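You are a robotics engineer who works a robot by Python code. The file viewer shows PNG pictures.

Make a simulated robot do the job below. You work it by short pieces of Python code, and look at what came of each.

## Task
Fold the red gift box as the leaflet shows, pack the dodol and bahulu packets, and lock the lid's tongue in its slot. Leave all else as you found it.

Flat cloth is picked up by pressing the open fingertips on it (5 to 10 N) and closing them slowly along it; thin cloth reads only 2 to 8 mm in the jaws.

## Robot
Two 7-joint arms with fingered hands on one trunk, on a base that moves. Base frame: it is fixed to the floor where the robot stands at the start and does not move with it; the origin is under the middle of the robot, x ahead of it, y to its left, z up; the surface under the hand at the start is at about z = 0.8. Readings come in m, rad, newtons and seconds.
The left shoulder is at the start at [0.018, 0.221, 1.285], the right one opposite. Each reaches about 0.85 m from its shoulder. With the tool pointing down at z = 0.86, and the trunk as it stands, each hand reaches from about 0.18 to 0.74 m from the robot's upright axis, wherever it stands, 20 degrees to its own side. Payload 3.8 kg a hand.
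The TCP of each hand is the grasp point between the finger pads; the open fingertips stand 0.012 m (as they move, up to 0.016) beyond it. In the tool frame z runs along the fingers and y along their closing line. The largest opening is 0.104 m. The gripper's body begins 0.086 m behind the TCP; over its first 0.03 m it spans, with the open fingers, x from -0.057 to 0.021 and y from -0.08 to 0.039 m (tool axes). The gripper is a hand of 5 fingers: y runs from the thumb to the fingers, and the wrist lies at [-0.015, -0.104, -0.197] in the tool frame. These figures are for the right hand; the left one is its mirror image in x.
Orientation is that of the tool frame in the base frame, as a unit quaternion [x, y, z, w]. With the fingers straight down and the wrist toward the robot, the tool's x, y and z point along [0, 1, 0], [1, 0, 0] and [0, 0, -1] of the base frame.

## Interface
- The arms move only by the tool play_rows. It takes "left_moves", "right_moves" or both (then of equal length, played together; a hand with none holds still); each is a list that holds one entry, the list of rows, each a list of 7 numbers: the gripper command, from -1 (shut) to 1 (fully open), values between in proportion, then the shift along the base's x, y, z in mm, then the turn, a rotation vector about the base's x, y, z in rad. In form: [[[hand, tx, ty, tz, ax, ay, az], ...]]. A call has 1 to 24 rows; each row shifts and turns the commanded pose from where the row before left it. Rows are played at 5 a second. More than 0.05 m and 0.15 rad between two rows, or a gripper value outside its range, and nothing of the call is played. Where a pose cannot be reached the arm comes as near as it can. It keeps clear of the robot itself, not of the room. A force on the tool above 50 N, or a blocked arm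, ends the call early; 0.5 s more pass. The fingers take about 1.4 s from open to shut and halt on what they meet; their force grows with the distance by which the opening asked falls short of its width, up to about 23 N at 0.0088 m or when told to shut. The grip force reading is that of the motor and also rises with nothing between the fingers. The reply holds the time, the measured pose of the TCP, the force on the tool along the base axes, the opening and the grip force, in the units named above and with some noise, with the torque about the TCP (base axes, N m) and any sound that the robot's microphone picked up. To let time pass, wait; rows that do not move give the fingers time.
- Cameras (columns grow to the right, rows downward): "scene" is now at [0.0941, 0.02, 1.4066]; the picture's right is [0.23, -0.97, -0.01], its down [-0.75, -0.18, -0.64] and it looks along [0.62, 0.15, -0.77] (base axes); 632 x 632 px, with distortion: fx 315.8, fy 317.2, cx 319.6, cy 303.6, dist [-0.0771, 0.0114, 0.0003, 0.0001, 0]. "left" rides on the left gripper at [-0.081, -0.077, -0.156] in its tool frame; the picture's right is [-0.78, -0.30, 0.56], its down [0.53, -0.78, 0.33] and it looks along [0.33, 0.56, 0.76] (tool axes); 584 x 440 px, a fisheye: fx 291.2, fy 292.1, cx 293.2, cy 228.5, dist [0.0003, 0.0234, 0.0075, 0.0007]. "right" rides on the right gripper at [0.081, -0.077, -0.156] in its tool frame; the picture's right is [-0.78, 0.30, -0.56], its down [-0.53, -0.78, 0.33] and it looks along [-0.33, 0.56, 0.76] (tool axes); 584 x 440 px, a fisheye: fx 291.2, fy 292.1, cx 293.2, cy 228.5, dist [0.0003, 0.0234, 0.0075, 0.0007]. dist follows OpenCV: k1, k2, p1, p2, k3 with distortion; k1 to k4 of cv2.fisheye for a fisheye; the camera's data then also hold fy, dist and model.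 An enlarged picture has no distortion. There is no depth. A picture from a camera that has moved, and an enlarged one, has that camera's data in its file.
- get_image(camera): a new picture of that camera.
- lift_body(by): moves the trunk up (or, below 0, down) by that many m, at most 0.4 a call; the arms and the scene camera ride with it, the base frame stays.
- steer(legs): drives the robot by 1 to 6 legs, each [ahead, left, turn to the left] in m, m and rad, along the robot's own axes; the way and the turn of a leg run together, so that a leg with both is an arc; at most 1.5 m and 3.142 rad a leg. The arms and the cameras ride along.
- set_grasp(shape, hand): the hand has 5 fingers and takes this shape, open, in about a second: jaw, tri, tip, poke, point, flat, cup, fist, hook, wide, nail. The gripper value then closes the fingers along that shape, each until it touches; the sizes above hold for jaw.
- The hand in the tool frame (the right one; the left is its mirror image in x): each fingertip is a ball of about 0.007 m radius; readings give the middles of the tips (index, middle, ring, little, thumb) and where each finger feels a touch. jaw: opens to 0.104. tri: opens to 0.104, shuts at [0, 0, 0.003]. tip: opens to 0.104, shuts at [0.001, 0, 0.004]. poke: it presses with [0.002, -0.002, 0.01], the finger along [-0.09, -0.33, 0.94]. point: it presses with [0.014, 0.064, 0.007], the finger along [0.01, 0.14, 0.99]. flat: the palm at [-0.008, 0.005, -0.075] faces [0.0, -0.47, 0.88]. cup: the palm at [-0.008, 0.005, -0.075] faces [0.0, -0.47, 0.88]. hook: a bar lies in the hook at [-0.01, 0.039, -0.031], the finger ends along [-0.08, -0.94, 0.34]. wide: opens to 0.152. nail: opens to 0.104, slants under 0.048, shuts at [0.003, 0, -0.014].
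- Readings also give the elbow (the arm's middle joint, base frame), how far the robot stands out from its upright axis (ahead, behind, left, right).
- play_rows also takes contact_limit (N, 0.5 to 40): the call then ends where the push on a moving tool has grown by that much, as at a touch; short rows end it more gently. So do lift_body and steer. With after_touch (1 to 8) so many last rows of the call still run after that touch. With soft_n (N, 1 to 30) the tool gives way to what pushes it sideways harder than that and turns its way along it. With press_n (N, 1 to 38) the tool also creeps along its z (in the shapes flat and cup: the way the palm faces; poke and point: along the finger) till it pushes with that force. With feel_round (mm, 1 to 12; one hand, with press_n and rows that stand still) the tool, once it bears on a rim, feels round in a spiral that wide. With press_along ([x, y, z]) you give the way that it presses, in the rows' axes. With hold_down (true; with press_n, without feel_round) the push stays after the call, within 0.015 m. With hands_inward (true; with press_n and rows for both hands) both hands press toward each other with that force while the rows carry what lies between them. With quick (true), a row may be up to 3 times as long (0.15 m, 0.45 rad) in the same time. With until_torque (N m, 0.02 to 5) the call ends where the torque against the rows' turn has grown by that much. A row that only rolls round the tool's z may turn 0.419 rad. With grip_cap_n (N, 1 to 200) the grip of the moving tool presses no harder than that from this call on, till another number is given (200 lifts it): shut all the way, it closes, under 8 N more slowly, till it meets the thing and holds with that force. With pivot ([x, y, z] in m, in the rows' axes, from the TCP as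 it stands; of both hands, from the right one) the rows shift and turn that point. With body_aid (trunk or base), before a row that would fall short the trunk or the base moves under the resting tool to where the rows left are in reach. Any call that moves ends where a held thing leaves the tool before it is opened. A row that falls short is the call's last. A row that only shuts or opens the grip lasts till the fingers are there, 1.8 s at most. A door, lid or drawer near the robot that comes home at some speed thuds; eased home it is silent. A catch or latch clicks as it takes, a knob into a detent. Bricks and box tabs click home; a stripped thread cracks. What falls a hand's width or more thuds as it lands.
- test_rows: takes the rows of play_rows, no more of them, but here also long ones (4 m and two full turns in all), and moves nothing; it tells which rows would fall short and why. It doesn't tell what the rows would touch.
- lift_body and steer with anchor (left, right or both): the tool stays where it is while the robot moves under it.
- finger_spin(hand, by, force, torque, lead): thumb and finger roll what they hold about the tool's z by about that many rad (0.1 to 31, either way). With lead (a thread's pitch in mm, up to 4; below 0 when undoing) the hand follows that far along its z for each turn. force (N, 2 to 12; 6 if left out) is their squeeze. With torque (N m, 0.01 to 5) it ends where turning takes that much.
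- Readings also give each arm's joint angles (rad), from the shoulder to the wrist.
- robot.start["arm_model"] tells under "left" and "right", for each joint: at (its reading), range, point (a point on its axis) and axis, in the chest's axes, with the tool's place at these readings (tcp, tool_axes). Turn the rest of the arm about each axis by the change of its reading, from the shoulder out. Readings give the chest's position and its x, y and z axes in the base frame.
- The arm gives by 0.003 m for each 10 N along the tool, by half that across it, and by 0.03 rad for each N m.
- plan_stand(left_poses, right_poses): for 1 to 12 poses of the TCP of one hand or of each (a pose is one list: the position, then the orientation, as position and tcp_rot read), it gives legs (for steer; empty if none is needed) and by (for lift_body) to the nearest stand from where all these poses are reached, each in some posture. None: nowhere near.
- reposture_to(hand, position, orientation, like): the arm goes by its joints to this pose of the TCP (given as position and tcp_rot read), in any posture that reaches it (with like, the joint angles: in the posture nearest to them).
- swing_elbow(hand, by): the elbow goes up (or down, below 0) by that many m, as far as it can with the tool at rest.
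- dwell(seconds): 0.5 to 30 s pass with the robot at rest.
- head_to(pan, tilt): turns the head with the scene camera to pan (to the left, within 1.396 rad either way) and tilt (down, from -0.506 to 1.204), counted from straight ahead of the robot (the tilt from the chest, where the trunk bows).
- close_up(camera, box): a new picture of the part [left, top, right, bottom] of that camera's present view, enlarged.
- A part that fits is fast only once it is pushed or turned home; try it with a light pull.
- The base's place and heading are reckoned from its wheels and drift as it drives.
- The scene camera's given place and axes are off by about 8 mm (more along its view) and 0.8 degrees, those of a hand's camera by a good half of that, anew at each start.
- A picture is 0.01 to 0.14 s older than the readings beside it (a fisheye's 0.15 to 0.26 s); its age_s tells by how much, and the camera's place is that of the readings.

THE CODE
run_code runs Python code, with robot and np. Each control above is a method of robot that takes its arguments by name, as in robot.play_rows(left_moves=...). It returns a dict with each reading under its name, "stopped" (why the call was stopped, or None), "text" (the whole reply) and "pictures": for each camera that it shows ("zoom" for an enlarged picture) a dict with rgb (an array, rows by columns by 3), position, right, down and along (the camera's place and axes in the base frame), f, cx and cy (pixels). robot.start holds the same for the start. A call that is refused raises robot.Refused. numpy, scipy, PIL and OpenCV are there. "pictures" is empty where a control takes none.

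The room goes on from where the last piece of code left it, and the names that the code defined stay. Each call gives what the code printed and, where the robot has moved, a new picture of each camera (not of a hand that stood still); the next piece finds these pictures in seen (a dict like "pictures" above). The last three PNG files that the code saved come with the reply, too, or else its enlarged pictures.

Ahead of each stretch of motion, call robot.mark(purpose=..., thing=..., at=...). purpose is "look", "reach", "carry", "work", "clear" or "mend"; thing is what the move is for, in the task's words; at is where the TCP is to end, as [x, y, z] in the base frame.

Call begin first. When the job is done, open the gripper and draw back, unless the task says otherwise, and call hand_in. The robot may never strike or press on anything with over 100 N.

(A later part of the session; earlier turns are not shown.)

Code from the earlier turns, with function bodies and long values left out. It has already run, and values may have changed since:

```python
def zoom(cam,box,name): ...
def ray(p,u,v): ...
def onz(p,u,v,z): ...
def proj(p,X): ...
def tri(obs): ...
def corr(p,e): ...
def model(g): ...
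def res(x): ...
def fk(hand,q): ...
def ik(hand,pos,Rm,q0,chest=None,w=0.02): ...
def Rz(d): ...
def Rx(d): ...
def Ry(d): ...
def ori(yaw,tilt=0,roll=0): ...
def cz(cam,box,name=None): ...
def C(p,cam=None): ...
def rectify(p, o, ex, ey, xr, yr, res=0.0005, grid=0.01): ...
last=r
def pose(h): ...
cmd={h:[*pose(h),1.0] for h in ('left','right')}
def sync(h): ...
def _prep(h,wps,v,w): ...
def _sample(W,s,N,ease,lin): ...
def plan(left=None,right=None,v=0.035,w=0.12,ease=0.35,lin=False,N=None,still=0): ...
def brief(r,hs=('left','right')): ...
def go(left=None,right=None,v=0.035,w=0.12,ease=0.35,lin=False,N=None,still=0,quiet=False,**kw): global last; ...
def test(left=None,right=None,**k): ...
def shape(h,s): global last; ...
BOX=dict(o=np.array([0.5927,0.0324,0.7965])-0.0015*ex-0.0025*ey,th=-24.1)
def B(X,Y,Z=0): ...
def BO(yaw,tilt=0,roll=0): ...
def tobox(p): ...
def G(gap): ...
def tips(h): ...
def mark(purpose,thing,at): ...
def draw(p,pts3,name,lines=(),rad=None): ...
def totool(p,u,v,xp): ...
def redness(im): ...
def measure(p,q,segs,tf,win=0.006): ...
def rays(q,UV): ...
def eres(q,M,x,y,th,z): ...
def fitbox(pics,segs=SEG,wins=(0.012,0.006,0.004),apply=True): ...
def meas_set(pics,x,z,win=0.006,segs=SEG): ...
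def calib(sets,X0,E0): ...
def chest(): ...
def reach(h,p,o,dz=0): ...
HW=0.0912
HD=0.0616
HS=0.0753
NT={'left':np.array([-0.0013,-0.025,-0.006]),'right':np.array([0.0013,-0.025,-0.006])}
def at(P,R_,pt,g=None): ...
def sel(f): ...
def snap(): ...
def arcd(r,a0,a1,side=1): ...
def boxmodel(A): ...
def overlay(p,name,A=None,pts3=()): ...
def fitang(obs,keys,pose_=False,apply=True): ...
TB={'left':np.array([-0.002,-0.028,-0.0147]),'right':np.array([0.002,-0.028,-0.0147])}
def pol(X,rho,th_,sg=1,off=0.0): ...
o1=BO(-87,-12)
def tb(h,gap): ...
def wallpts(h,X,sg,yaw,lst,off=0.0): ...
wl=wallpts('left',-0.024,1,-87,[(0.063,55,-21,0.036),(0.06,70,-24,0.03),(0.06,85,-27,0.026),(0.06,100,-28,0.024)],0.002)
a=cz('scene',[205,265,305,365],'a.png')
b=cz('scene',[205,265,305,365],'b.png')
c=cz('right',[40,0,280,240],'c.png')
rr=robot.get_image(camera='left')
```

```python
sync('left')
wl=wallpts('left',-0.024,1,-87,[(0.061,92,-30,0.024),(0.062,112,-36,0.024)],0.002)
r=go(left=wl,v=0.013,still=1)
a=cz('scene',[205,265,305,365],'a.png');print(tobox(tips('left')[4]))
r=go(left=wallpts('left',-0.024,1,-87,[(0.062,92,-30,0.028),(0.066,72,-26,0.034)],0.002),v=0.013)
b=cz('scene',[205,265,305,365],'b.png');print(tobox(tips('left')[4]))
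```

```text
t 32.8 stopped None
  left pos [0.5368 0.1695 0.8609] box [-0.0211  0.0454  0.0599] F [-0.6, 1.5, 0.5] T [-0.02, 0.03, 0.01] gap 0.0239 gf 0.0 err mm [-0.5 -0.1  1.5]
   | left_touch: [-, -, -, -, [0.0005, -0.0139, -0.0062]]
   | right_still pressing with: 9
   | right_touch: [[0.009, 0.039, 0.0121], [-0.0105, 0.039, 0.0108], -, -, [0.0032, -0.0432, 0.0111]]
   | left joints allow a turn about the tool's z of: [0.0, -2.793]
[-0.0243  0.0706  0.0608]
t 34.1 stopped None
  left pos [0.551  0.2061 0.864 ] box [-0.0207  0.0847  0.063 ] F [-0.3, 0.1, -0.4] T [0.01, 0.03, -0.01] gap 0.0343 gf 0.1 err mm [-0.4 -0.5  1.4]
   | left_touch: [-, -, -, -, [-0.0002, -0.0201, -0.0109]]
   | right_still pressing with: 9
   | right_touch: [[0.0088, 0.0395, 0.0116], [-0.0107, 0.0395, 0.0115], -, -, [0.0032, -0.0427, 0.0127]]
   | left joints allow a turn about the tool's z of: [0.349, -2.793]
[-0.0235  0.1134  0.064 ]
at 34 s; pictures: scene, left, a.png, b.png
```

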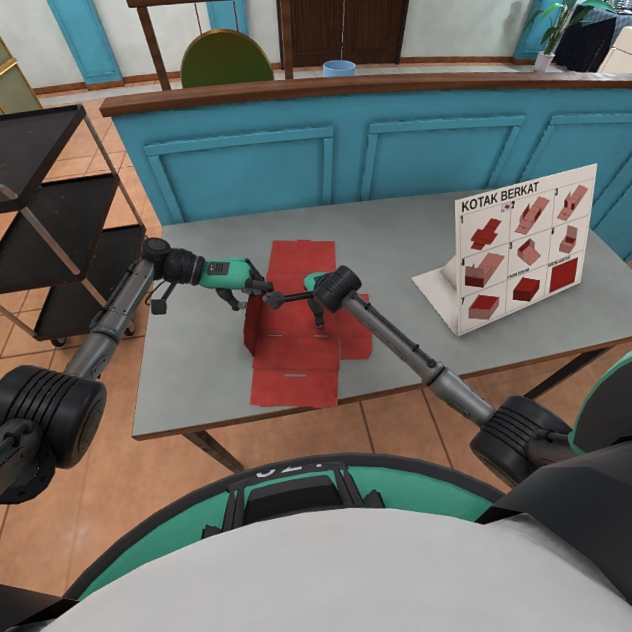

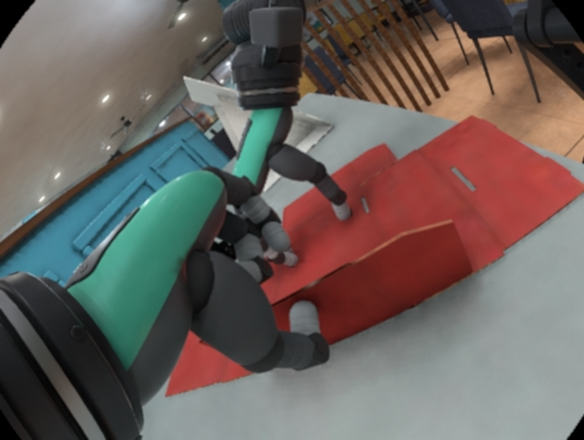

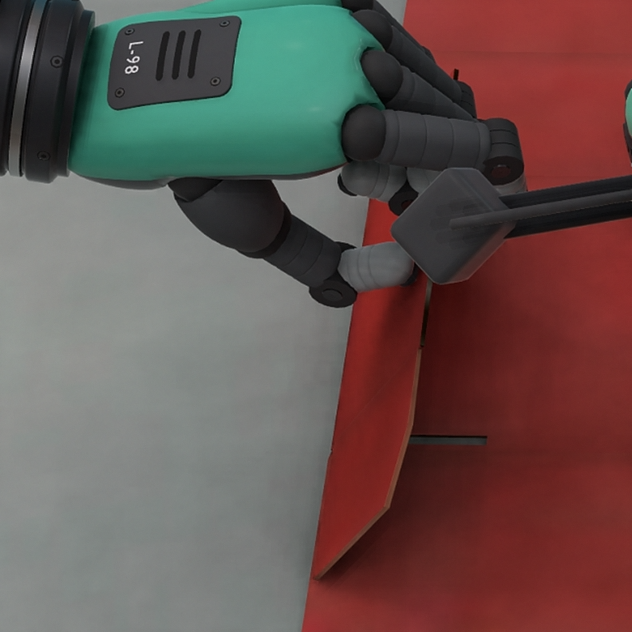

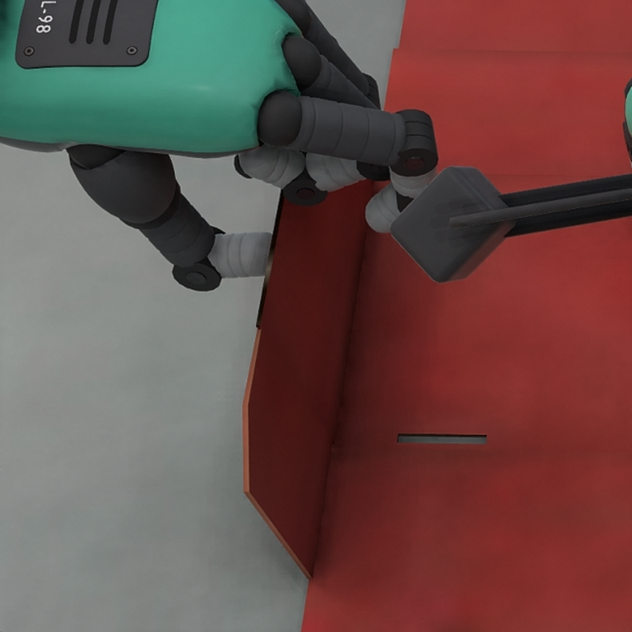

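```python
fitang([(a,{'tfL':(421,347),'e1L':(390,507),'e0L':(317,580)})],['L','eL'],apply=False)
sync('left')
r=go(left=wallpts('left',-0.024,1,-87,[(0.070,50,-22,0.046)],0.002),v=0.013,still=2)
b=cz('scene',[205,265,305,365],'b.png');print(tobox(tips('left')[4]),tobox(tips('left')[0]))
```

```text
{'L': np.float64(121.6), 'eL': np.float64(1.3)} [] res mm [0.2 0.2 0.2]
t 35.1 stopped None
  left pos [0.5578 0.2228 0.8541] box [-0.0202  0.1027  0.0531] F [0.3, 0.2, 0.1] T [0.0, 0.03, 0.01] gap 0.0442 gf 0.1 err mm [-0.6 -1.8  0.4]
   | left_mean force: [0.2, 0.71, -0.18]
   | right_mean force: [0.14, -1.01, 9.37]
   | right_still pressing with: 9
   | right_touch: [[0.0086, 0.039, 0.0116], [-0.0111, 0.0393, 0.0109], -, -, [0.0033, -0.043, 0.012]]
   | left joints allow a turn about the tool's z of: [0.175, -3.142]
[-0.0233  0.1355  0.055 ] [-0.0199  0.0797  0.0761]
at 35 s; pictures: scene, left, b.png
```

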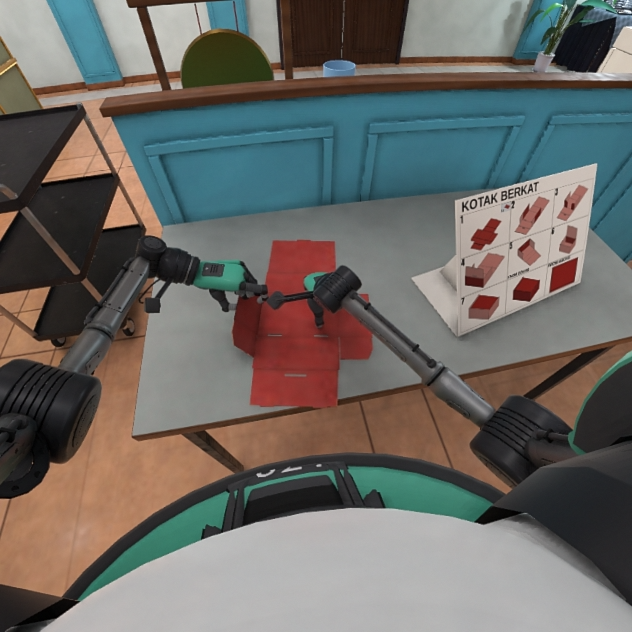

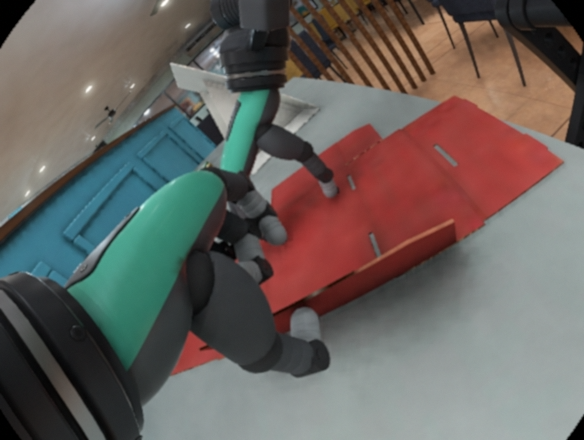

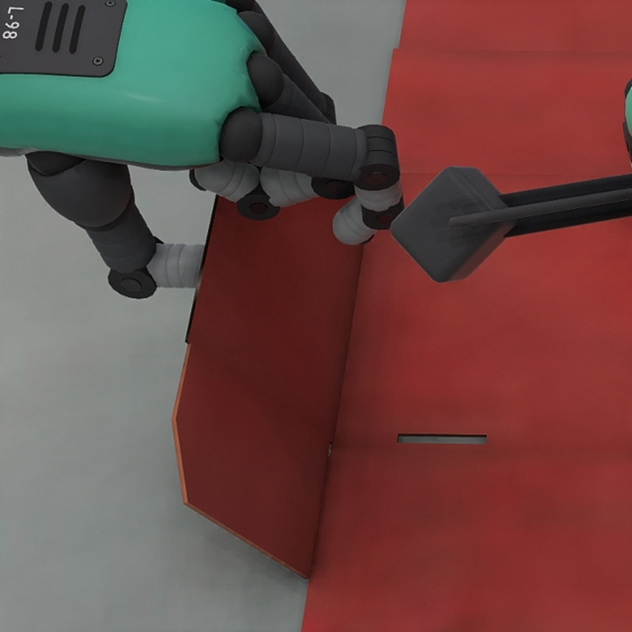

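```python
fitang([(b,{'tfL':(189,343),'e1L':(187,503),'e0L':(309,579),'e2L':(177,418)})],['L','eL'])
a=cz('left',[255,275,355,375],'a.png')
import time
time.sleep(3)
b=cz('scene',[205,265,305,365],'b.png')
```

```text
{'L': np.float64(60.0), 'eL': np.float64(1.0)} [] res mm [1.1 0.8 0.9 0.9]
at 35 s; pictures: a.png, b.png
```

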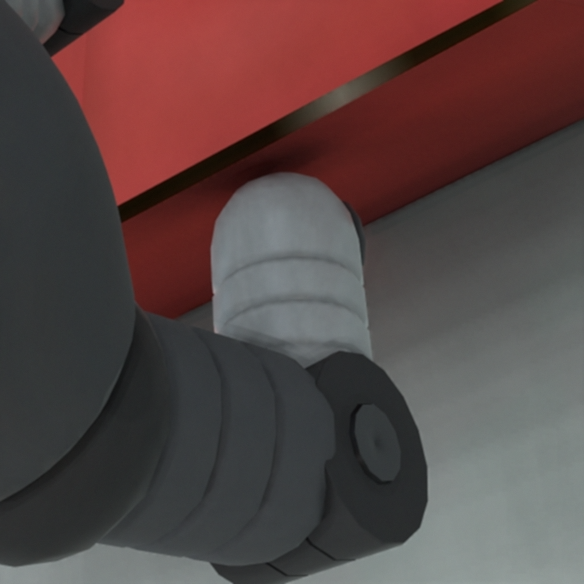

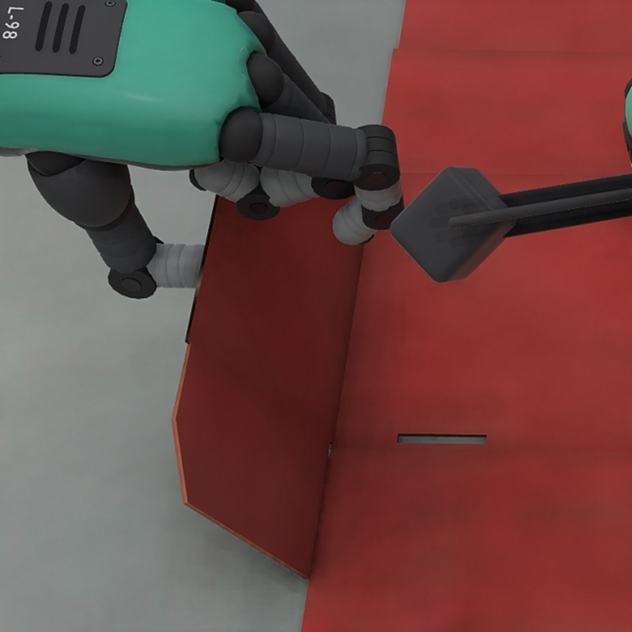

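```python
sync('left')
r=go(left=wallpts('left',-0.024,1,-87,[(0.070,36,-22,0.046)],0.002),v=0.013,still=1)
a=cz('scene',[205,265,305,365],'a.png');print(tobox(tips('left')[4]))
wl=wallpts('left',-0.024,1,-87,[(0.066,55,-24,0.04),(0.062,75,-28,0.03),(0.062,95,-32,0.024),(0.060,115,-36,0.02),(0.056,130,-32,0.014),(0.052,142,-26,0.008)],0.002)
test(wl,v=0.013)
for w_ in wl[-2:]: print(tobox(w_[0]+w_[1]@np.array([0,0.052,-0.037])))
```

```text
t 36.5 stopped None
  left pos [0.5635 0.2351 0.8391] box [-0.0192  0.1162  0.0381] F [-0.4, 0.6, 0.1] T [-0.01, -0.02, -0.04] gap 0.0457 gf 0.1 err mm [ 1.  -0.3 -2.1]
   | right_still pressing with: 9
   | right_touch: [[0.0087, 0.0394, 0.0121], [-0.0113, 0.0381, 0.0116], -, -, [0.0029, -0.0431, 0.012]]
   | left joints allow a turn about the tool's z of: [0.175, -3.84]
[-0.0223  0.149   0.04  ]
every row is in reach
left fingertips at the last pose, as now bent (base frame): [[0.526, 0.141, 0.85], [0.55, 0.181, 0.866], [0.567, 0.182, 0.872], [0.579, 0.182, 0.877], [0.543, 0.193, 0.824]]
[-0.0197  0.0128  0.0983]
[-0.0195  0.0051  0.0812]
at 37 s; pictures: scene, left, a.png
```

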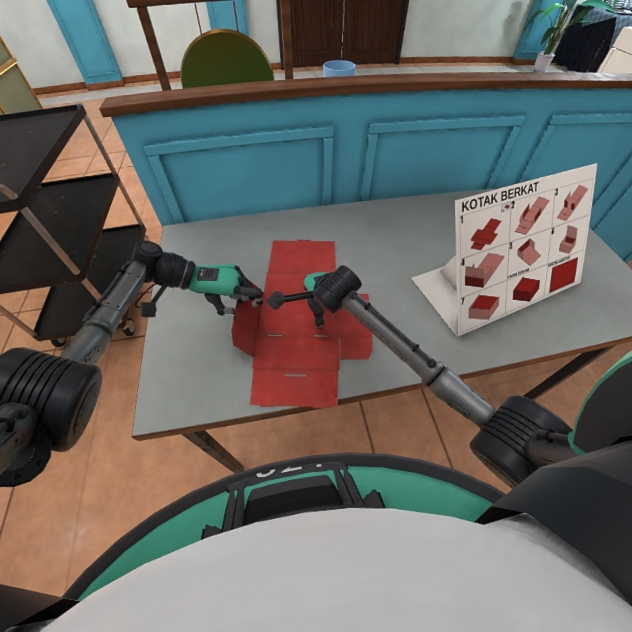

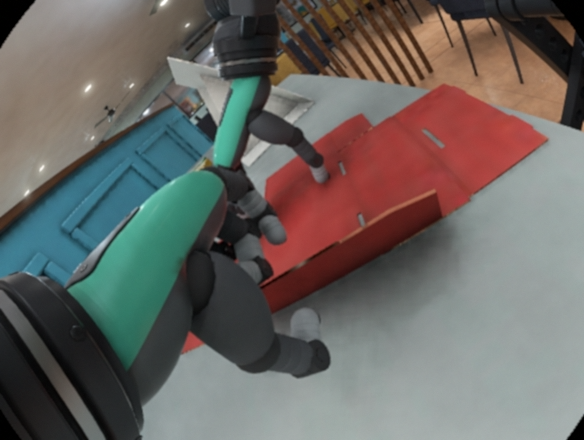

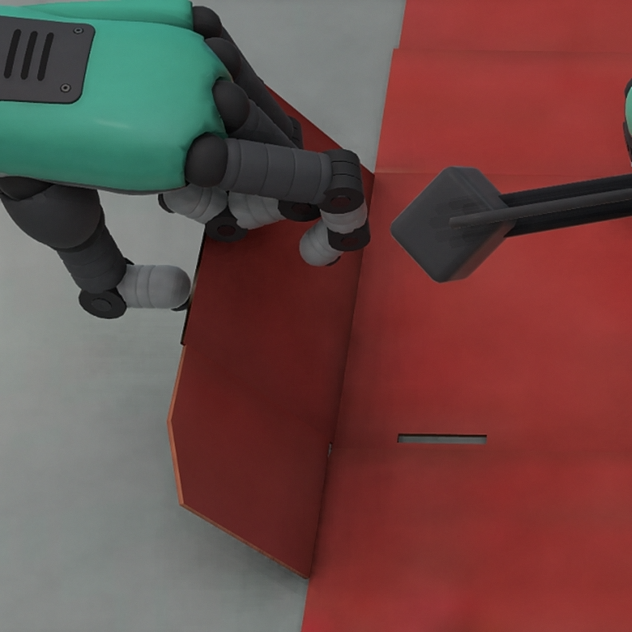

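```python
fitang([(a,{'tfL':(184,345),'e1L':(183,505),'e0L':(309,579),'e2L':(171,421)})],['L','eL'])
r=go(left=wl[:4],v=0.016)
r=go(left=wl[4:],v=0.008,contact_limit=6,still=2)
a=cz('scene',[215,265,315,365],'a.png');print(tobox(tips('left')[4]),tobox(tips('left')[0]))
```

```text
{'L': np.float64(58.0), 'eL': np.float64(1.0)} [] res mm [1.1 0.9 0.9 1.2]
t 38.2 stopped None
  left pos [0.5376 0.1697 0.8527] box [-0.0204  0.0459  0.0517] F [0.5, 0.1, 0.2] T [-0.02, -0.01, 0.0] gap 0.0254 gf 8.4 err mm [ 0.6  0.5 -2.4]
   | left_touch: [-, -, -, -, [0.0017, -0.0136, -0.0078]]
   | right_still pressing with: 9
   | right_touch: [[0.0096, 0.0389, 0.0114], [-0.0114, 0.0387, 0.0111], -, -, [0.0027, -0.0432, 0.0118]]
   | left joints allow a turn about the tool's z of: [0.0, -2.793]
t 40.2 stopped stopped in row 6 (left hand): the force on the tool changed by as much as was asked; the commanded pose now lies on the row's line, as far along as the tool got
  left pos [0.5345 0.1591 0.8332] box [-0.0196  0.0349  0.0322] F [-1.8, -1.1, 3.4] T [0.0, -0.04, 0.01] gap 0.0122 gf 4.7 err mm [0. 0. 0.]
   | left_touch: [[-0.0034, 0.0075, -0.0118], -, -, -, [0.0007, -0.0039, -0.01]]
   | right_still pressing with: 9
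   | right_touch: [[0.0082, 0.04, 0.0126], [-0.0113, 0.0386, 0.0114], -, -, [0.0031, -0.042, 0.0106]]
   | left joints allow a turn about the tool's z of: [0.0, -2.443]
   | stopped in row 6 (left hand): the force on the tool changed by as much as was asked; the commanded pose now lies on the row's line, as far along as the tool got
[-0.0229  0.0515  0.0417] [-0.0224  0.0305  0.0516]
at 40 s; pictures: scene, left, a.png
```

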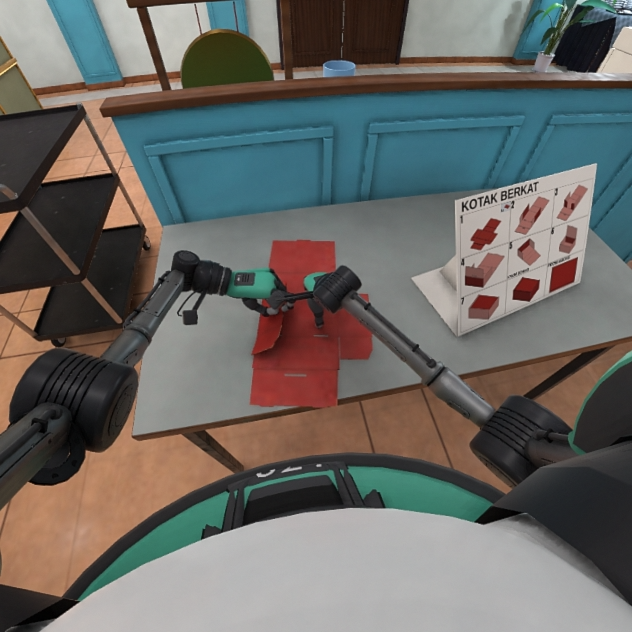

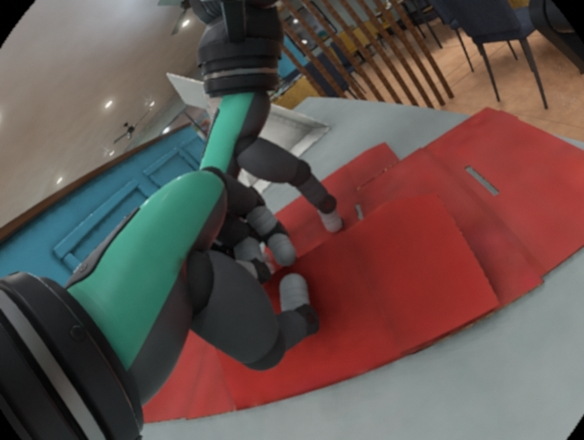

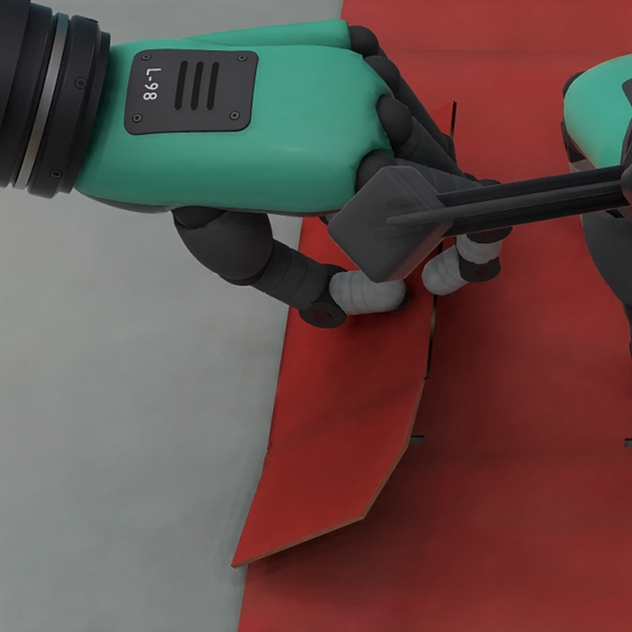

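```python
fitang([(a,{'tfL':(426,379),'e1L':(364,517),'e0L':(235,567),'e2L':(407,446),'tbL':(455,102)})],['L','eL'],apply=False)
wl=wallpts('left',-0.024,1,-87,[(0.058,122,-35,0.022),(0.062,100,-32,0.028),(0.064,78,-28,0.036),(0.066,58,-24,0.044)],0.002)
r=go(left=wl,v=0.015,still=2)
b=cz('scene',[205,265,305,365],'b.png');print(tobox(tips('left')[4]))
```

```text
{'L': np.float64(143.7), 'eL': np.float64(-9.3)} [] res mm [0.4 0.5 0.6 0.1 0.3]
t 41.8 stopped None
  left pos [0.5551 0.2168 0.8561] box [-0.0206  0.0961  0.0551] F [0.4, 0.0, -0.5] T [0.0, -0.05, -0.02] gap 0.0429 gf 0.0 err mm [-0.1  0.8 -0.7]
   | left_mean force: [-0.25, 0.48, -0.13]
   | right_mean force: [0.3, -0.49, 9.63]
   | right_still pressing with: 9
   | right_touch: [[0.0091, 0.0386, 0.0119], [-0.0108, 0.0371, 0.0112], -, -, [0.0027, -0.0432, 0.0118]]
   | left joints allow a turn about the tool's z of: [0.175, -2.793]
[-0.0234  0.1294  0.0562]
at 42 s; pictures: scene, left, b.png
```

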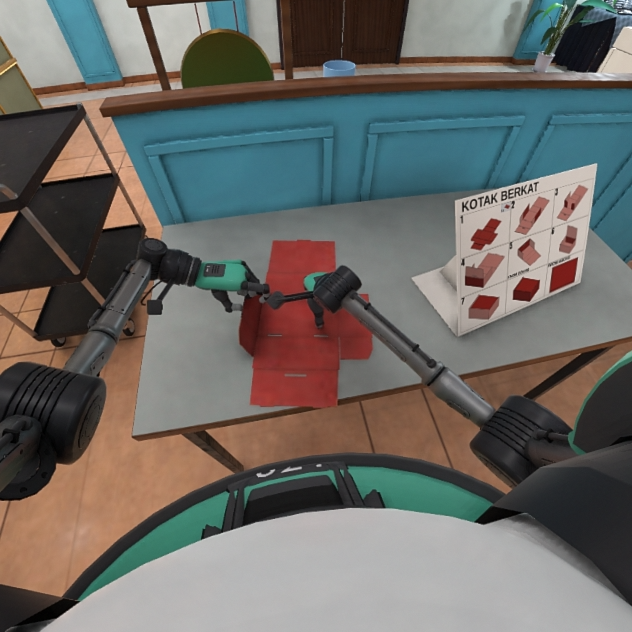

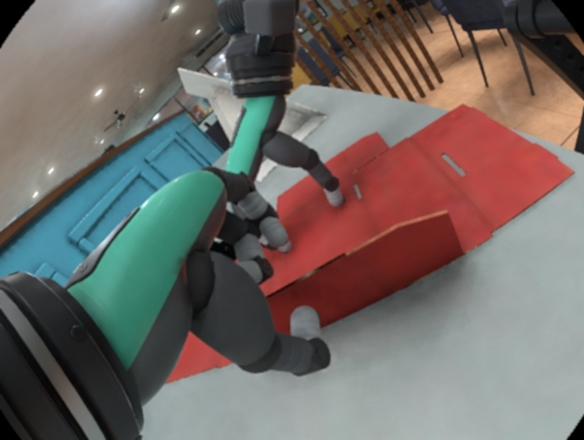

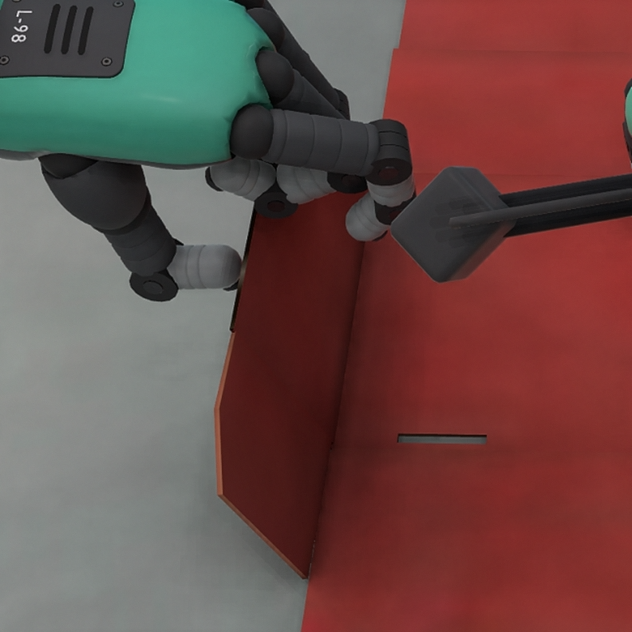

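```python
fitang([(b,{'tfL':(234,332),'e1L':(221,494),'e0L':(307,579),'e2L':(219,407)})],['L','eL'])
sync('left')
wl=wallpts('left',-0.024,1,-87,[(0.058,75,-28,0.036),(0.054,95,-32,0.03),(0.050,115,-34,0.026),(0.048,130,-32,0.022),(0.047,141,-27,0.018),(0.047,148,-22,0.016)],0.002)
r=go(left=wl[:4],v=0.016)
r=go(left=wl[4:],v=0.008,contact_limit=9,still=2)
a=cz('scene',[215,265,315,365],'a.png');print(tobox(tips('left')[4]),tobox(tips('left')[0]))
```

```text
{'L': np.float64(73.4), 'eL': np.float64(-0.5)} [] res mm [1.1 0.5 0.7 0.5]
t 43.3 stopped None
  left pos [0.5342 0.1636 0.8365] box [-0.0215  0.039   0.0355] F [0.1, 0.2, 1.6] T [0.03, -0.01, 0.02] gap 0.0199 gf 0.0 err mm [-0.7  0.2  0.1]
   | left_touch: [-, -, -, -, [0.0008, -0.0088, -0.0093]]
   | right_still pressing with: 9
   | right_touch: [[0.0095, 0.0392, 0.0119], [-0.0108, 0.0376, 0.0117], -, -, [0.0026, -0.0433, 0.0127]]
   | left joints allow a turn about the tool's z of: [0.0, -2.443]
t 45.0 stopped stopped in row 5 (left hand): the force on the tool changed by as much as was asked; the commanded pose now lies on the row's line, as far along as the tool got
  left pos [0.5336 0.1564 0.8265] box [-0.0195  0.032   0.0255] F [-1.6, 1.0, 7.6] T [0.03, 0.0, 0.02] gap 0.0108 gf 8.1 err mm [0. 0. 0.]
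   | left_mean force: [0.73, -1.09, 10.22]
   | left_touch: [[-0.0044, 0.0073, -0.0123], -, -, -, [0.0008, -0.0026, -0.0111]]
   | right_mean force: [0.96, 0.38, 8.78]
   | right_still pressing with: 9
   | right_touch: [[0.009, 0.0401, 0.0124], [-0.0108, 0.0386, 0.0111], -, -, [0.0032, -0.0422, 0.0118]]
   | left joints allow a turn about the tool's z of: [0.175, -2.094]
   | stopped in row 5 (left hand): the force on the tool changed by as much as was asked; the commanded pose now lies on the row's line, as far along as the tool got
[-0.0232  0.0472  0.0393] [-0.0233  0.0268  0.0438]
at 45 s; pictures: scene, left, a.png
```

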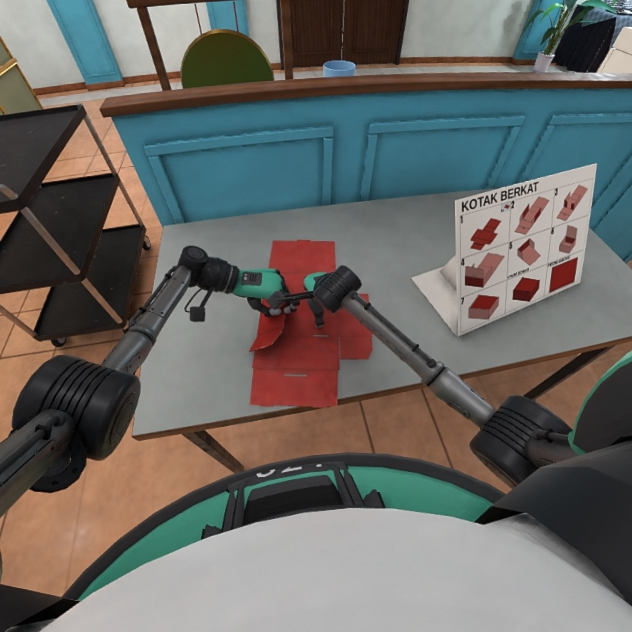

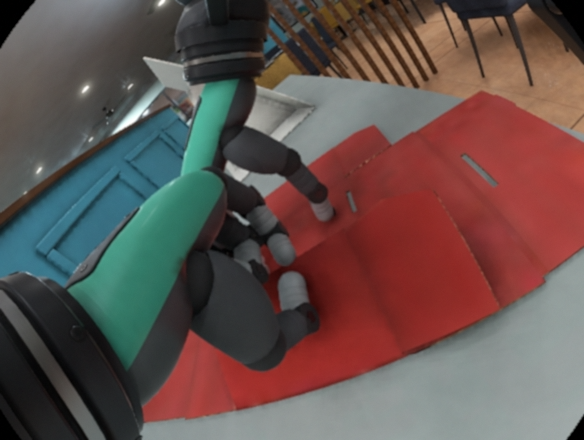

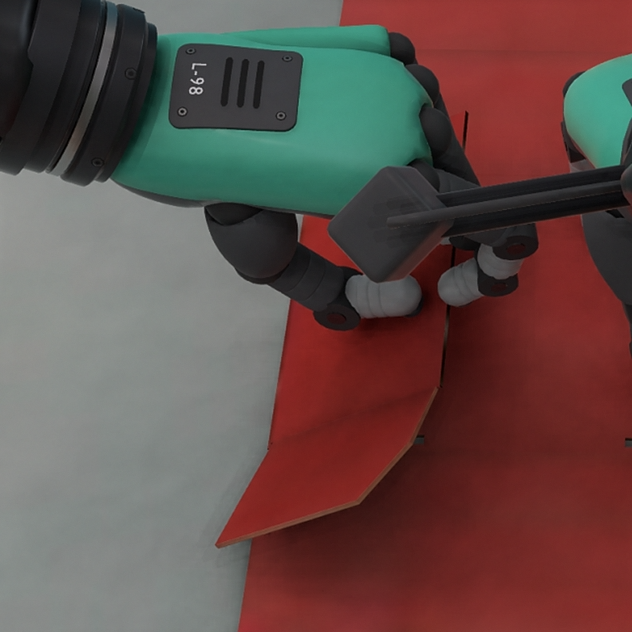

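```python
fitang([(a,{'tfL':(441,387),'e1L':(359,503),'e0L':(217,547),'e2L':(412,444),'tbL':(467,112)})],['L','eL'],apply=False)
wl=wallpts('left',-0.024,1,-87,[(0.055,125,-32,0.022),(0.060,103,-32,0.028),(0.064,80,-28,0.036),(0.067,60,-24,0.044)],0.002)
r=go(left=wl,v=0.016,still=1)
b=cz('scene',[205,265,305,365],'b.png');print(tobox(tips('left')[4]))
```

```text
{'L': np.float64(149.0), 'eL': np.float64(-20.8)} [] res mm [0.4 0.3 0.2 0.4 0.3]
t 47.3 stopped None
  left pos [0.5545 0.2157 0.8592] box [-0.0208  0.0949  0.0582] F [-0.2, 0.5, 0.7] T [0.02, 0.0, 0.0] gap 0.0431 gf 0.1 err mm [-0.1  1.1  0.3]
   | right_still pressing with: 9
   | right_touch: [[0.0094, 0.0392, 0.0119], [-0.0119, 0.0379, 0.0111], -, -, [0.0031, -0.0429, 0.0113]]
   | left joints allow a turn about the tool's z of: [0.175, -2.793]
[-0.024   0.1286  0.0596]
at 47 s; pictures: scene, left, b.png
```

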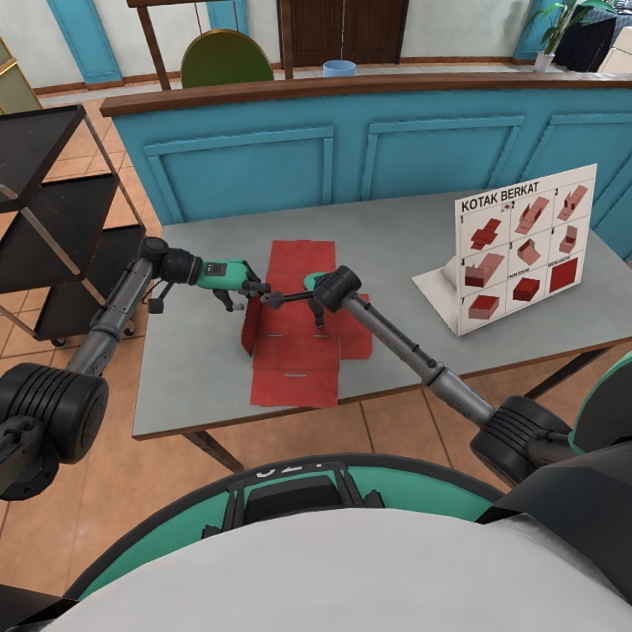

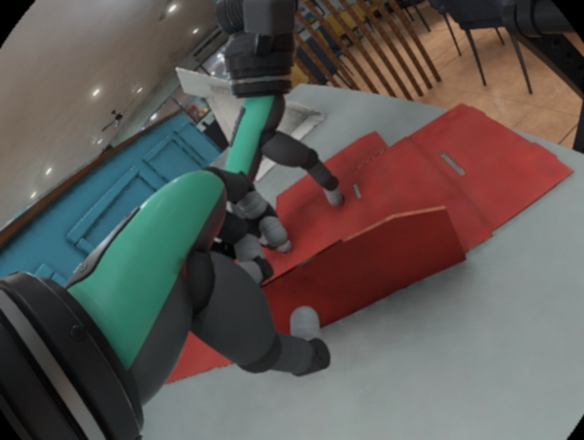

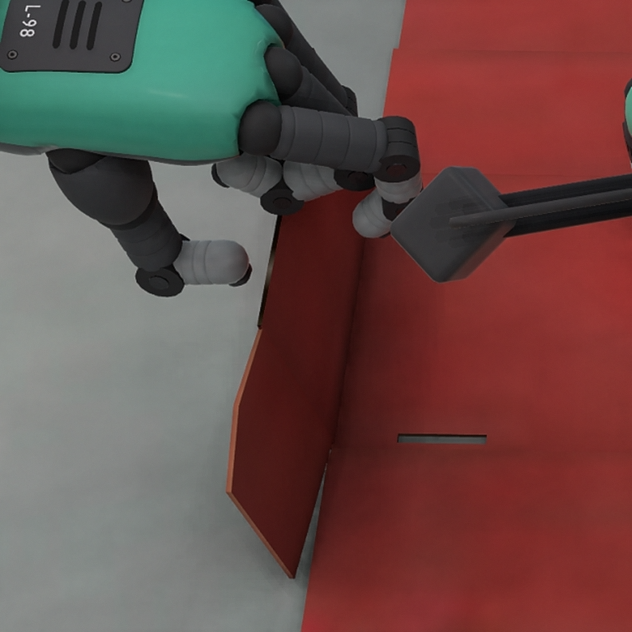

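```python
fitang([(b,{'tfL':(261,329),'e1L':(232,491),'e0L':(295,577),'e2L':(239,404)})],['L','eL'])
sync('left');sync('right')
mark('reach','right side wall of the box',B(-0.035,-0.155,0.005))
wl=[(B(-0.02,0.095,0.10),BO(-78,-16),None),(B(-0.008,0.075,0.125),BO(-45,-3),None)]
wr=[(cmd['right'][0]+[0,0,0.02],None,None),(B(-0.025,-0.09,0.07),BO(45,-3),None)]
r=go(wl,wr)
shape('left','jaw');shape('right','nail')
oR=BO(72,-5)
wl=[(B(0.0,0.042,0.11),BO(-20,1),G(0.07)),(B(0.0,0.037,0.06),BO(-14,1.5),G(0.062)),(B(0.0,0.037,0.019),None,None)]
wr=[at(B(-0.04,-0.185,0.04),BO(68,-5),NT['right'],G(0.045)),at(B(-0.04,-(HW+HS+0.008),0.010),oR,NT['right'],G(0.04))]
test(wl,wr,v=0.028)
r=go(wl,wr,v=0.028)
print(tobox(tips('right')[4]),last['right_fingertips'],last['right_elbow'])
```

```text
{'L': np.float64(80.7), 'eL': np.float64(-5.1)} [] res mm [1.2 0.2 0.2 0.4]
t 49.9 stopped None
  left pos [0.5603 0.1903 0.924 ] box [-0.0064  0.0732  0.123 ] F [0.8, 0.0, -0.2] T [0.01, -0.03, 0.0] gap 0.0431 gf 0.0 err mm [ 0.8 -2.3 -2. ]
  right pos [0.4839 0.0436 0.8661] box [-0.0263 -0.091   0.0651] F [0.1, 0.2, 0.5] T [-0.05, 0.0, 0.02] gap 0.0646 gf 0.1 err mm [-1.6 -0.5 -4.9]
   | left joints allow a turn about the tool's z of: [1.571, -1.745]
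   | right joints allow a turn about the tool's z of: [2.094, -3.142]
every row is in reach
left fingertips at the last pose, as now bent (base frame): [[0.595, 0.118, 0.812], [0.609, 0.129, 0.812], [0.618, 0.142, 0.816], [0.625, 0.157, 0.835], [0.505, 0.187, 0.817]]
right fingertips at the last pose, as now bent (base frame): [[0.494, 0.035, 0.806], [0.46, -0.022, 0.846], [0.47, -0.035, 0.856], [0.478, -0.044, 0.861], [0.42, -0.057, 0.797]]
t 54.0 stopped None
  left pos [0.5539 0.1537 0.8173] box [0.0005 0.0366 0.0163] F [-0.3, 0.9, 0.0] T [0.04, -0.01, -0.01] gap 0.0595 gf 0.0 err mm [ 0.3 -0.5 -2.7]
  right pos [ 0.4574 -0.0107  0.8035] box [-0.032  -0.1512  0.0025] F [0.5, 0.7, 0.0] T [0.02, -0.01, -0.01] gap 0.0398 gf 0.1 err mm [-1.2 -0.1 -3.7]
   | left joints allow a turn about the tool's z of: [1.396, -1.222]
   | right joints allow a turn about the tool's z of: [2.094, -2.443]
[-0.0407 -0.1752  0.0164] [[0.0012, 0.0255, -0.0144], [-0.0089, -0.0039, -0.0484], [-0.0253, -0.0065, -0.0578], [-0.0365, -0.0078, -0.0628], [0.0008, -0.0243, -0.0159]] [0.0807, -0.1729, 1.0718]
at 54 s; pictures: scene, right, left
```

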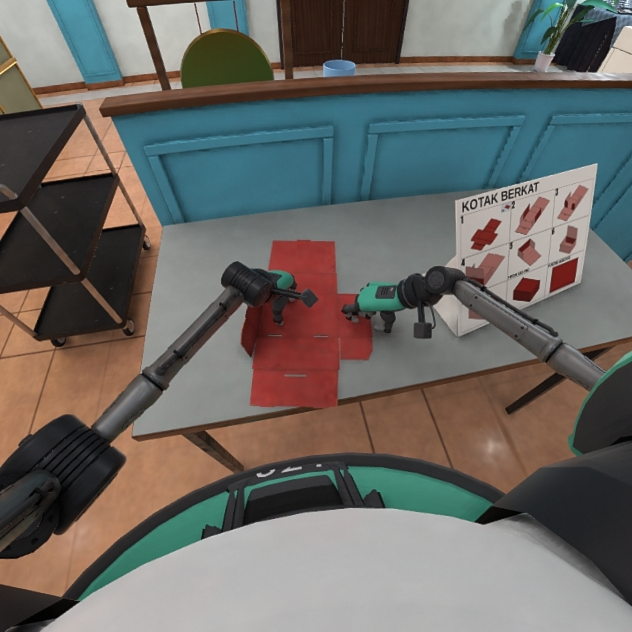

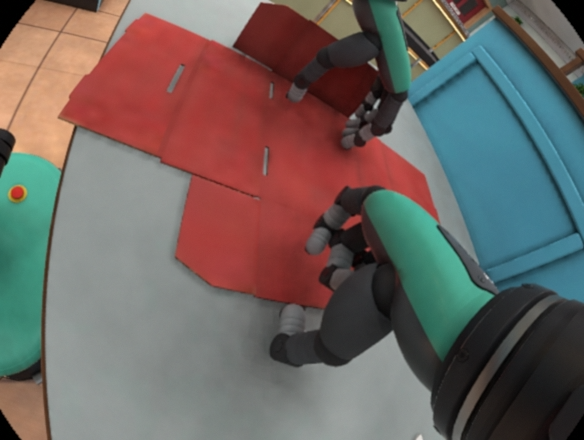

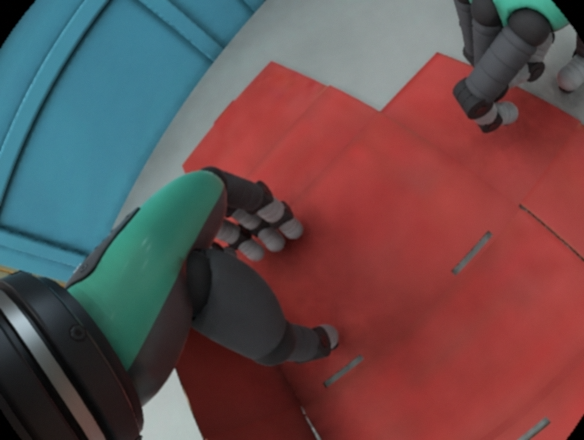

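```python
noLwall=sel(lambda m:m[1]<0.0 or (abs(m[0])>0.125))
fitbox([cz('right',[40,0,440,340])],noLwall,apply=False);fitbox([snap()],noLwall)
sync('left');sync('right');Rb=Rz(BOX['th'])
r=go(left=[(cmd['left'][0]+[0,0,-0.003],None,None)],N=2,still=3,press_n=14,hold_down=True)
mark('work','right side wall of the box',B(-0.032,-0.145,-0.005))
r=go(right=[(cmd['right'][0]+Rb@[0,-0.003,-0.006],None,None)],N=3,still=2,press_n=3)
print(tobox(tips('right')[4]),last['right_fingertips'])
r=go(right=[(cmd['right'][0]+Rb@[0,0.016,0],None,None)],N=8,ease=0,contact_limit=5)
print(tobox(tips('right')[4]),last['right_fingertips'])
a=cz('right',[220,250,370,400],'a.png')
```

```text
fit [  0.5418   0.1165 -21.1401] [75] rms [np.float64(0.0006)]
fit [  0.5405   0.1198 -20.5801] [130] rms [np.float64(0.0003)]
t 55.4 stopped None
  left pos [0.5545 0.1539 0.8138] box [0.0011 0.0369 0.0128] F [-1.9, 3.1, 14.0] T [-0.27, -0.4, 0.09] gap 0.0602 gf 0.2 err mm [0. 0. 0.]
   | left_mean force: [-1.15, 2.58, 15.05]
   | left_still pressing with: 14
   | left_touch: [[-0.0094, 0.0398, 0.012], [0.0095, 0.0368, 0.0119], -, -, -]
   | right_mean force: [-0.16, 0.04, 0.37]
   | left joints allow a turn about the tool's z of: [1.396, -1.222]
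t 57.0 stopped None
  right pos [ 0.4568 -0.0124  0.7944] box [-0.0319 -0.1532 -0.0066] F [0.6, 0.2, 2.8] T [-0.09, 0.09, 0.01] gap 0.0406 gf 0.1 err mm [0. 0. 0.]
   | left_mean force: [-1.53, 1.9, 12.69]
   | left_still pressing with: 14
   | left_touch: [[-0.0096, 0.0441, 0.0123], [0.0086, 0.0365, 0.0123], -, -, [-0.0041, -0.0443, 0.0128]]
   | right_mean force: [-0.36, -0.14, 3.31]
   | right_touch: [-, -, -, -, [-0.0013, -0.0295, -0.0084]]
   | right joints allow a turn about the tool's z of: [2.094, -2.443]
[-0.0426 -0.18    0.0068] [[0.0015, 0.0275, -0.0136], [-0.0089, -0.0042, -0.0478], [-0.0246, -0.007, -0.0559], [-0.0368, -0.0079, -0.0619], [0.0018, -0.0277, -0.0156]]
t 59.0 stopped stopped in row 8 (right hand): the force on the tool changed by as much as was asked; the commanded pose now lies on the row's line, as far along as the tool got
  right pos [ 0.4601 -0.0039  0.7949] box [-0.0318 -0.144  -0.0061] F [-0.4, -2.9, 3.0] T [-0.01, 0.05, 0.05] gap 0.0406 gf 0.1 err mm [0. 0. 0.]
   | left_still pressing with: 14
   | left_touch: [[-0.0097, 0.0407, 0.0115], [0.0074, 0.0369, 0.0113], -, -, [-0.0035, -0.0415, 0.0115]]
   | right_touch: [-, -, -, -, [0.0007, -0.0285, -0.0082]]
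   | right joints allow a turn about the tool's z of: [1.92, -2.443]
   | stopped in row 8 (right hand): the force on the tool changed by as much as was asked; the commanded pose now lies on the row's line, as far along as the tool got
[-0.0417 -0.1713  0.0068] [[0.0015, 0.0275, -0.0136], [-0.0089, -0.0042, -0.0478], [-0.0246, -0.007, -0.0559], [-0.0368, -0.0079, -0.0619], [0.0007, -0.0279, -0.0151]]
at 59 s; pictures: scene, right, left, a.png
```

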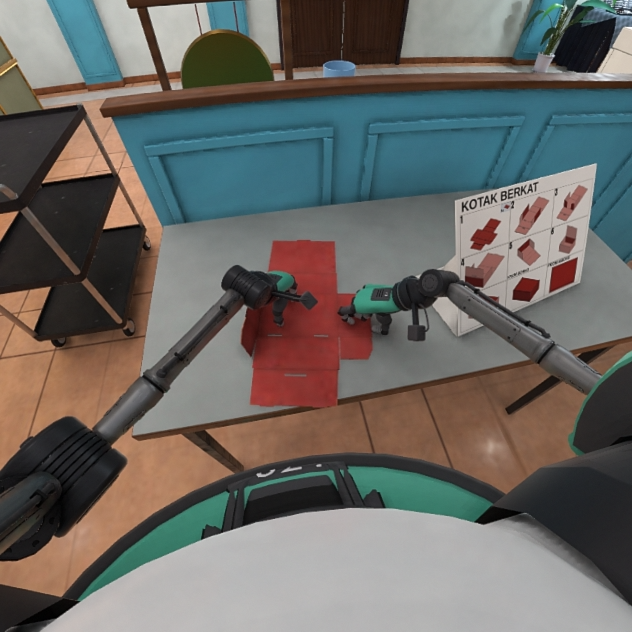

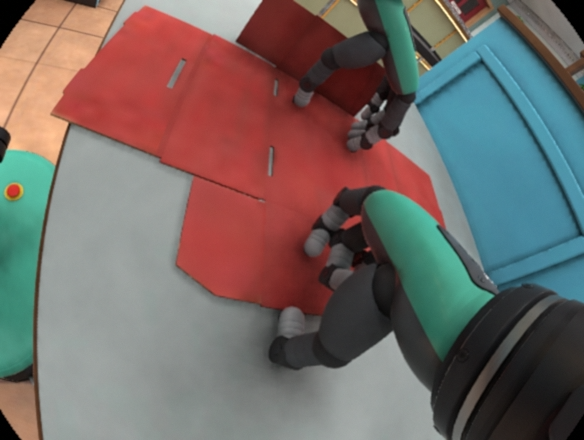

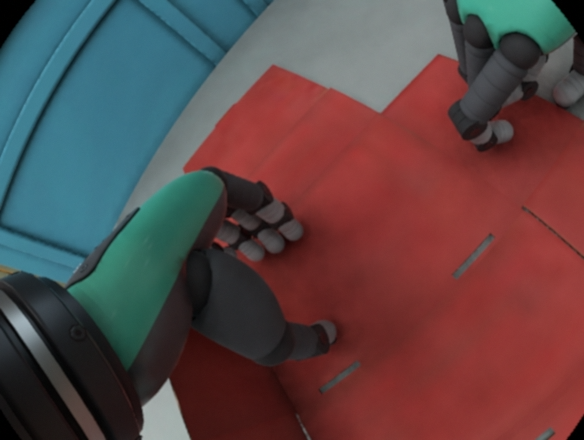

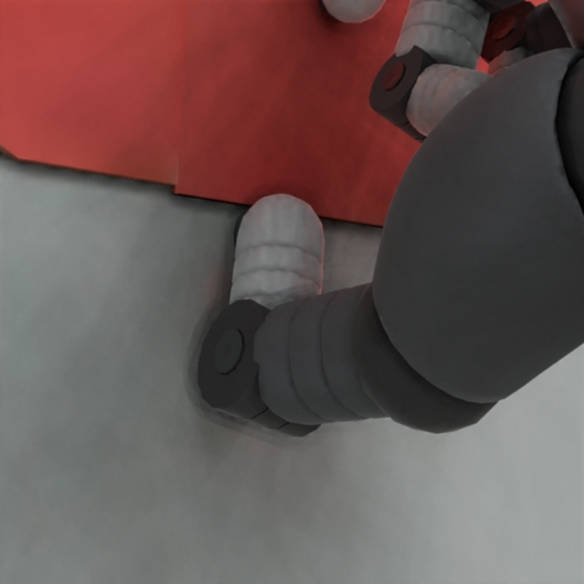

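```python
p0=cmd['right'][0].copy()
wr=[(p0+Rb@[0,0.0015,0.0005],None,None)]+[(p0+Rb@[0,c_,0.0008]+arcd(0.0753,0,a_,-1),None,None) for a_,c_ in ((3,0.0018),(7,0.002),(11,0.0022),(16,0.0025))]
rows=[];q=p0
for w_ in wr:
    rows.append([cmd['right'][2],*((w_[0]-q)*1000),0,0,0]);q=w_[0]
rows=[rows[0],[rows[0][0],0,0,0,0,0,0]]+rows[1:]
last=r=robot.play_rows(right_moves=[[[float(v) for v in a_] for a_ in rows]]);sync('right');brief(r,['right'])
print(tobox(tips('right')[4]))
a=cz('right',[220,250,370,400],'a.png');b=cz('scene',[310,270,410,370],'b.png')
```

```text
t 60.7 stopped None
  right pos [0.4612 0.0005 0.8136] box [-0.0324 -0.1395  0.0126] F [-1.6, -3.9, -0.1] T [0.02, 0.0, 0.11] gap 0.0405 gf 0.1 err mm [0. 0. 0.]
   | left_still pressing with: 14
   | left_touch: [[-0.0092, 0.0402, 0.012], [0.0072, 0.0374, 0.0113], -, -, [-0.0043, -0.0423, 0.0116]]
   | right_touch: [-, -, -, -, [0.0102, -0.0238, -0.0073]]
   | right joints allow a turn about the tool's z of: [2.094, -2.618]
[-0.0454 -0.1668  0.0252]
at 61 s; pictures: scene, right, a.png, b.png
```

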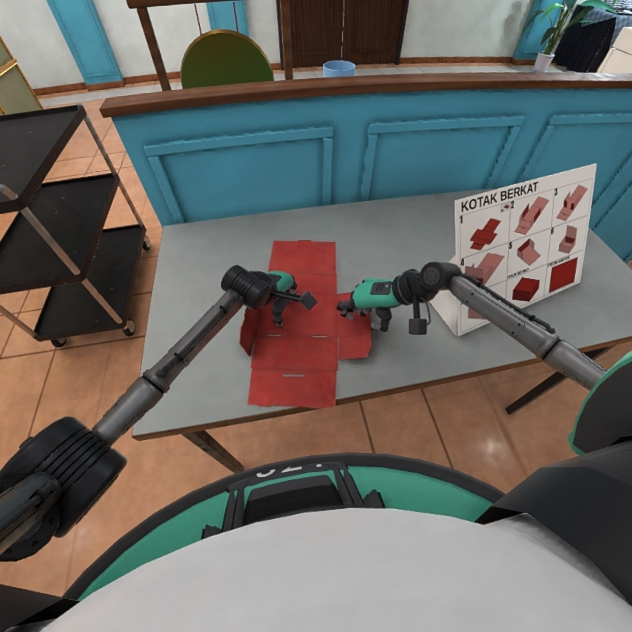

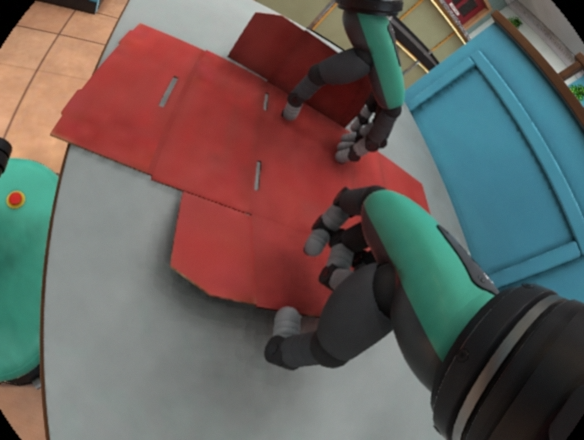

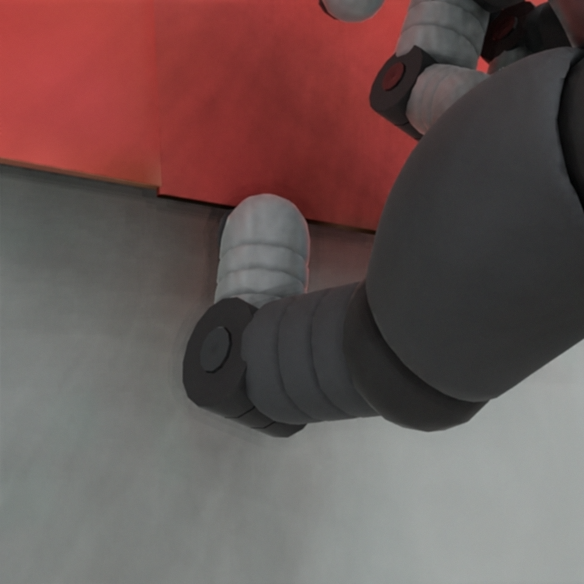

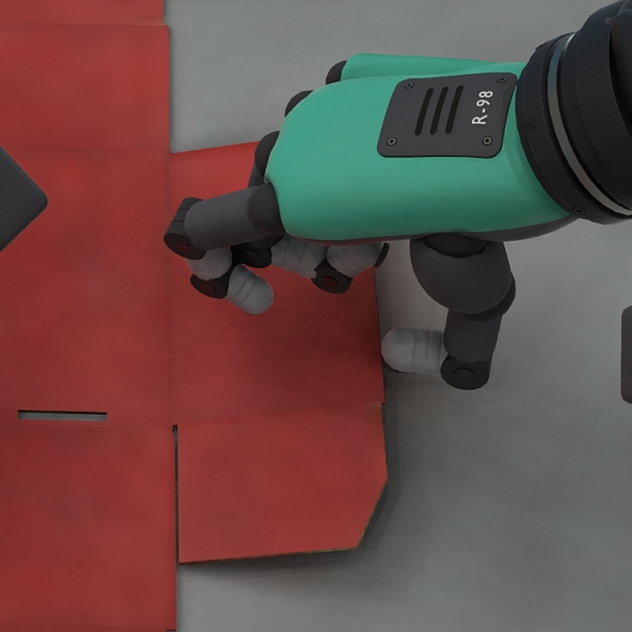

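```python
flat=sel(lambda m:abs(m[1])<0.093 and not abs(m[0]-HD)<0.002)
fitbox([snap()],flat,wins=(0.008,0.004))
o1=BO(74,-12)
wr=[at(B(-0.04,-0.178,0.022),BO(73,-7),TB['right']),at(B(-0.038,-0.181,0.0085),o1,TB['right'])]
r=go(right=wr,N=4,ease=0.2)
print(tobox(tips('right')[4]),tobox(tips('right')[0]))
a=cz('right',[220,250,370,400],'a.png');b=cz('scene',[310,270,410,370],'b.png')
```

```text
fit [  0.5401   0.121  -21.3729] [105] rms [np.float64(0.0003)]
t 62.2 stopped None
  right pos [ 0.4582 -0.0094  0.8026] box [-0.0288 -0.1513  0.0016] F [-0.3, 0.2, -0.2] T [0.02, 0.01, -0.01] gap 0.0402 gf 0.0 err mm [-0.6  1.3  1.7]
   | left_still pressing with: 14
   | left_touch: [[-0.0092, 0.0402, 0.0122], [0.0074, 0.0375, 0.0123], -, -, [-0.0037, -0.0419, 0.0129]]
   | right joints allow a turn about the tool's z of: [1.745, -2.443]
[-0.0391 -0.1802  0.0102] [-0.0235 -0.1277  0.0206]
at 62 s; pictures: scene, right, a.png, b.png
```

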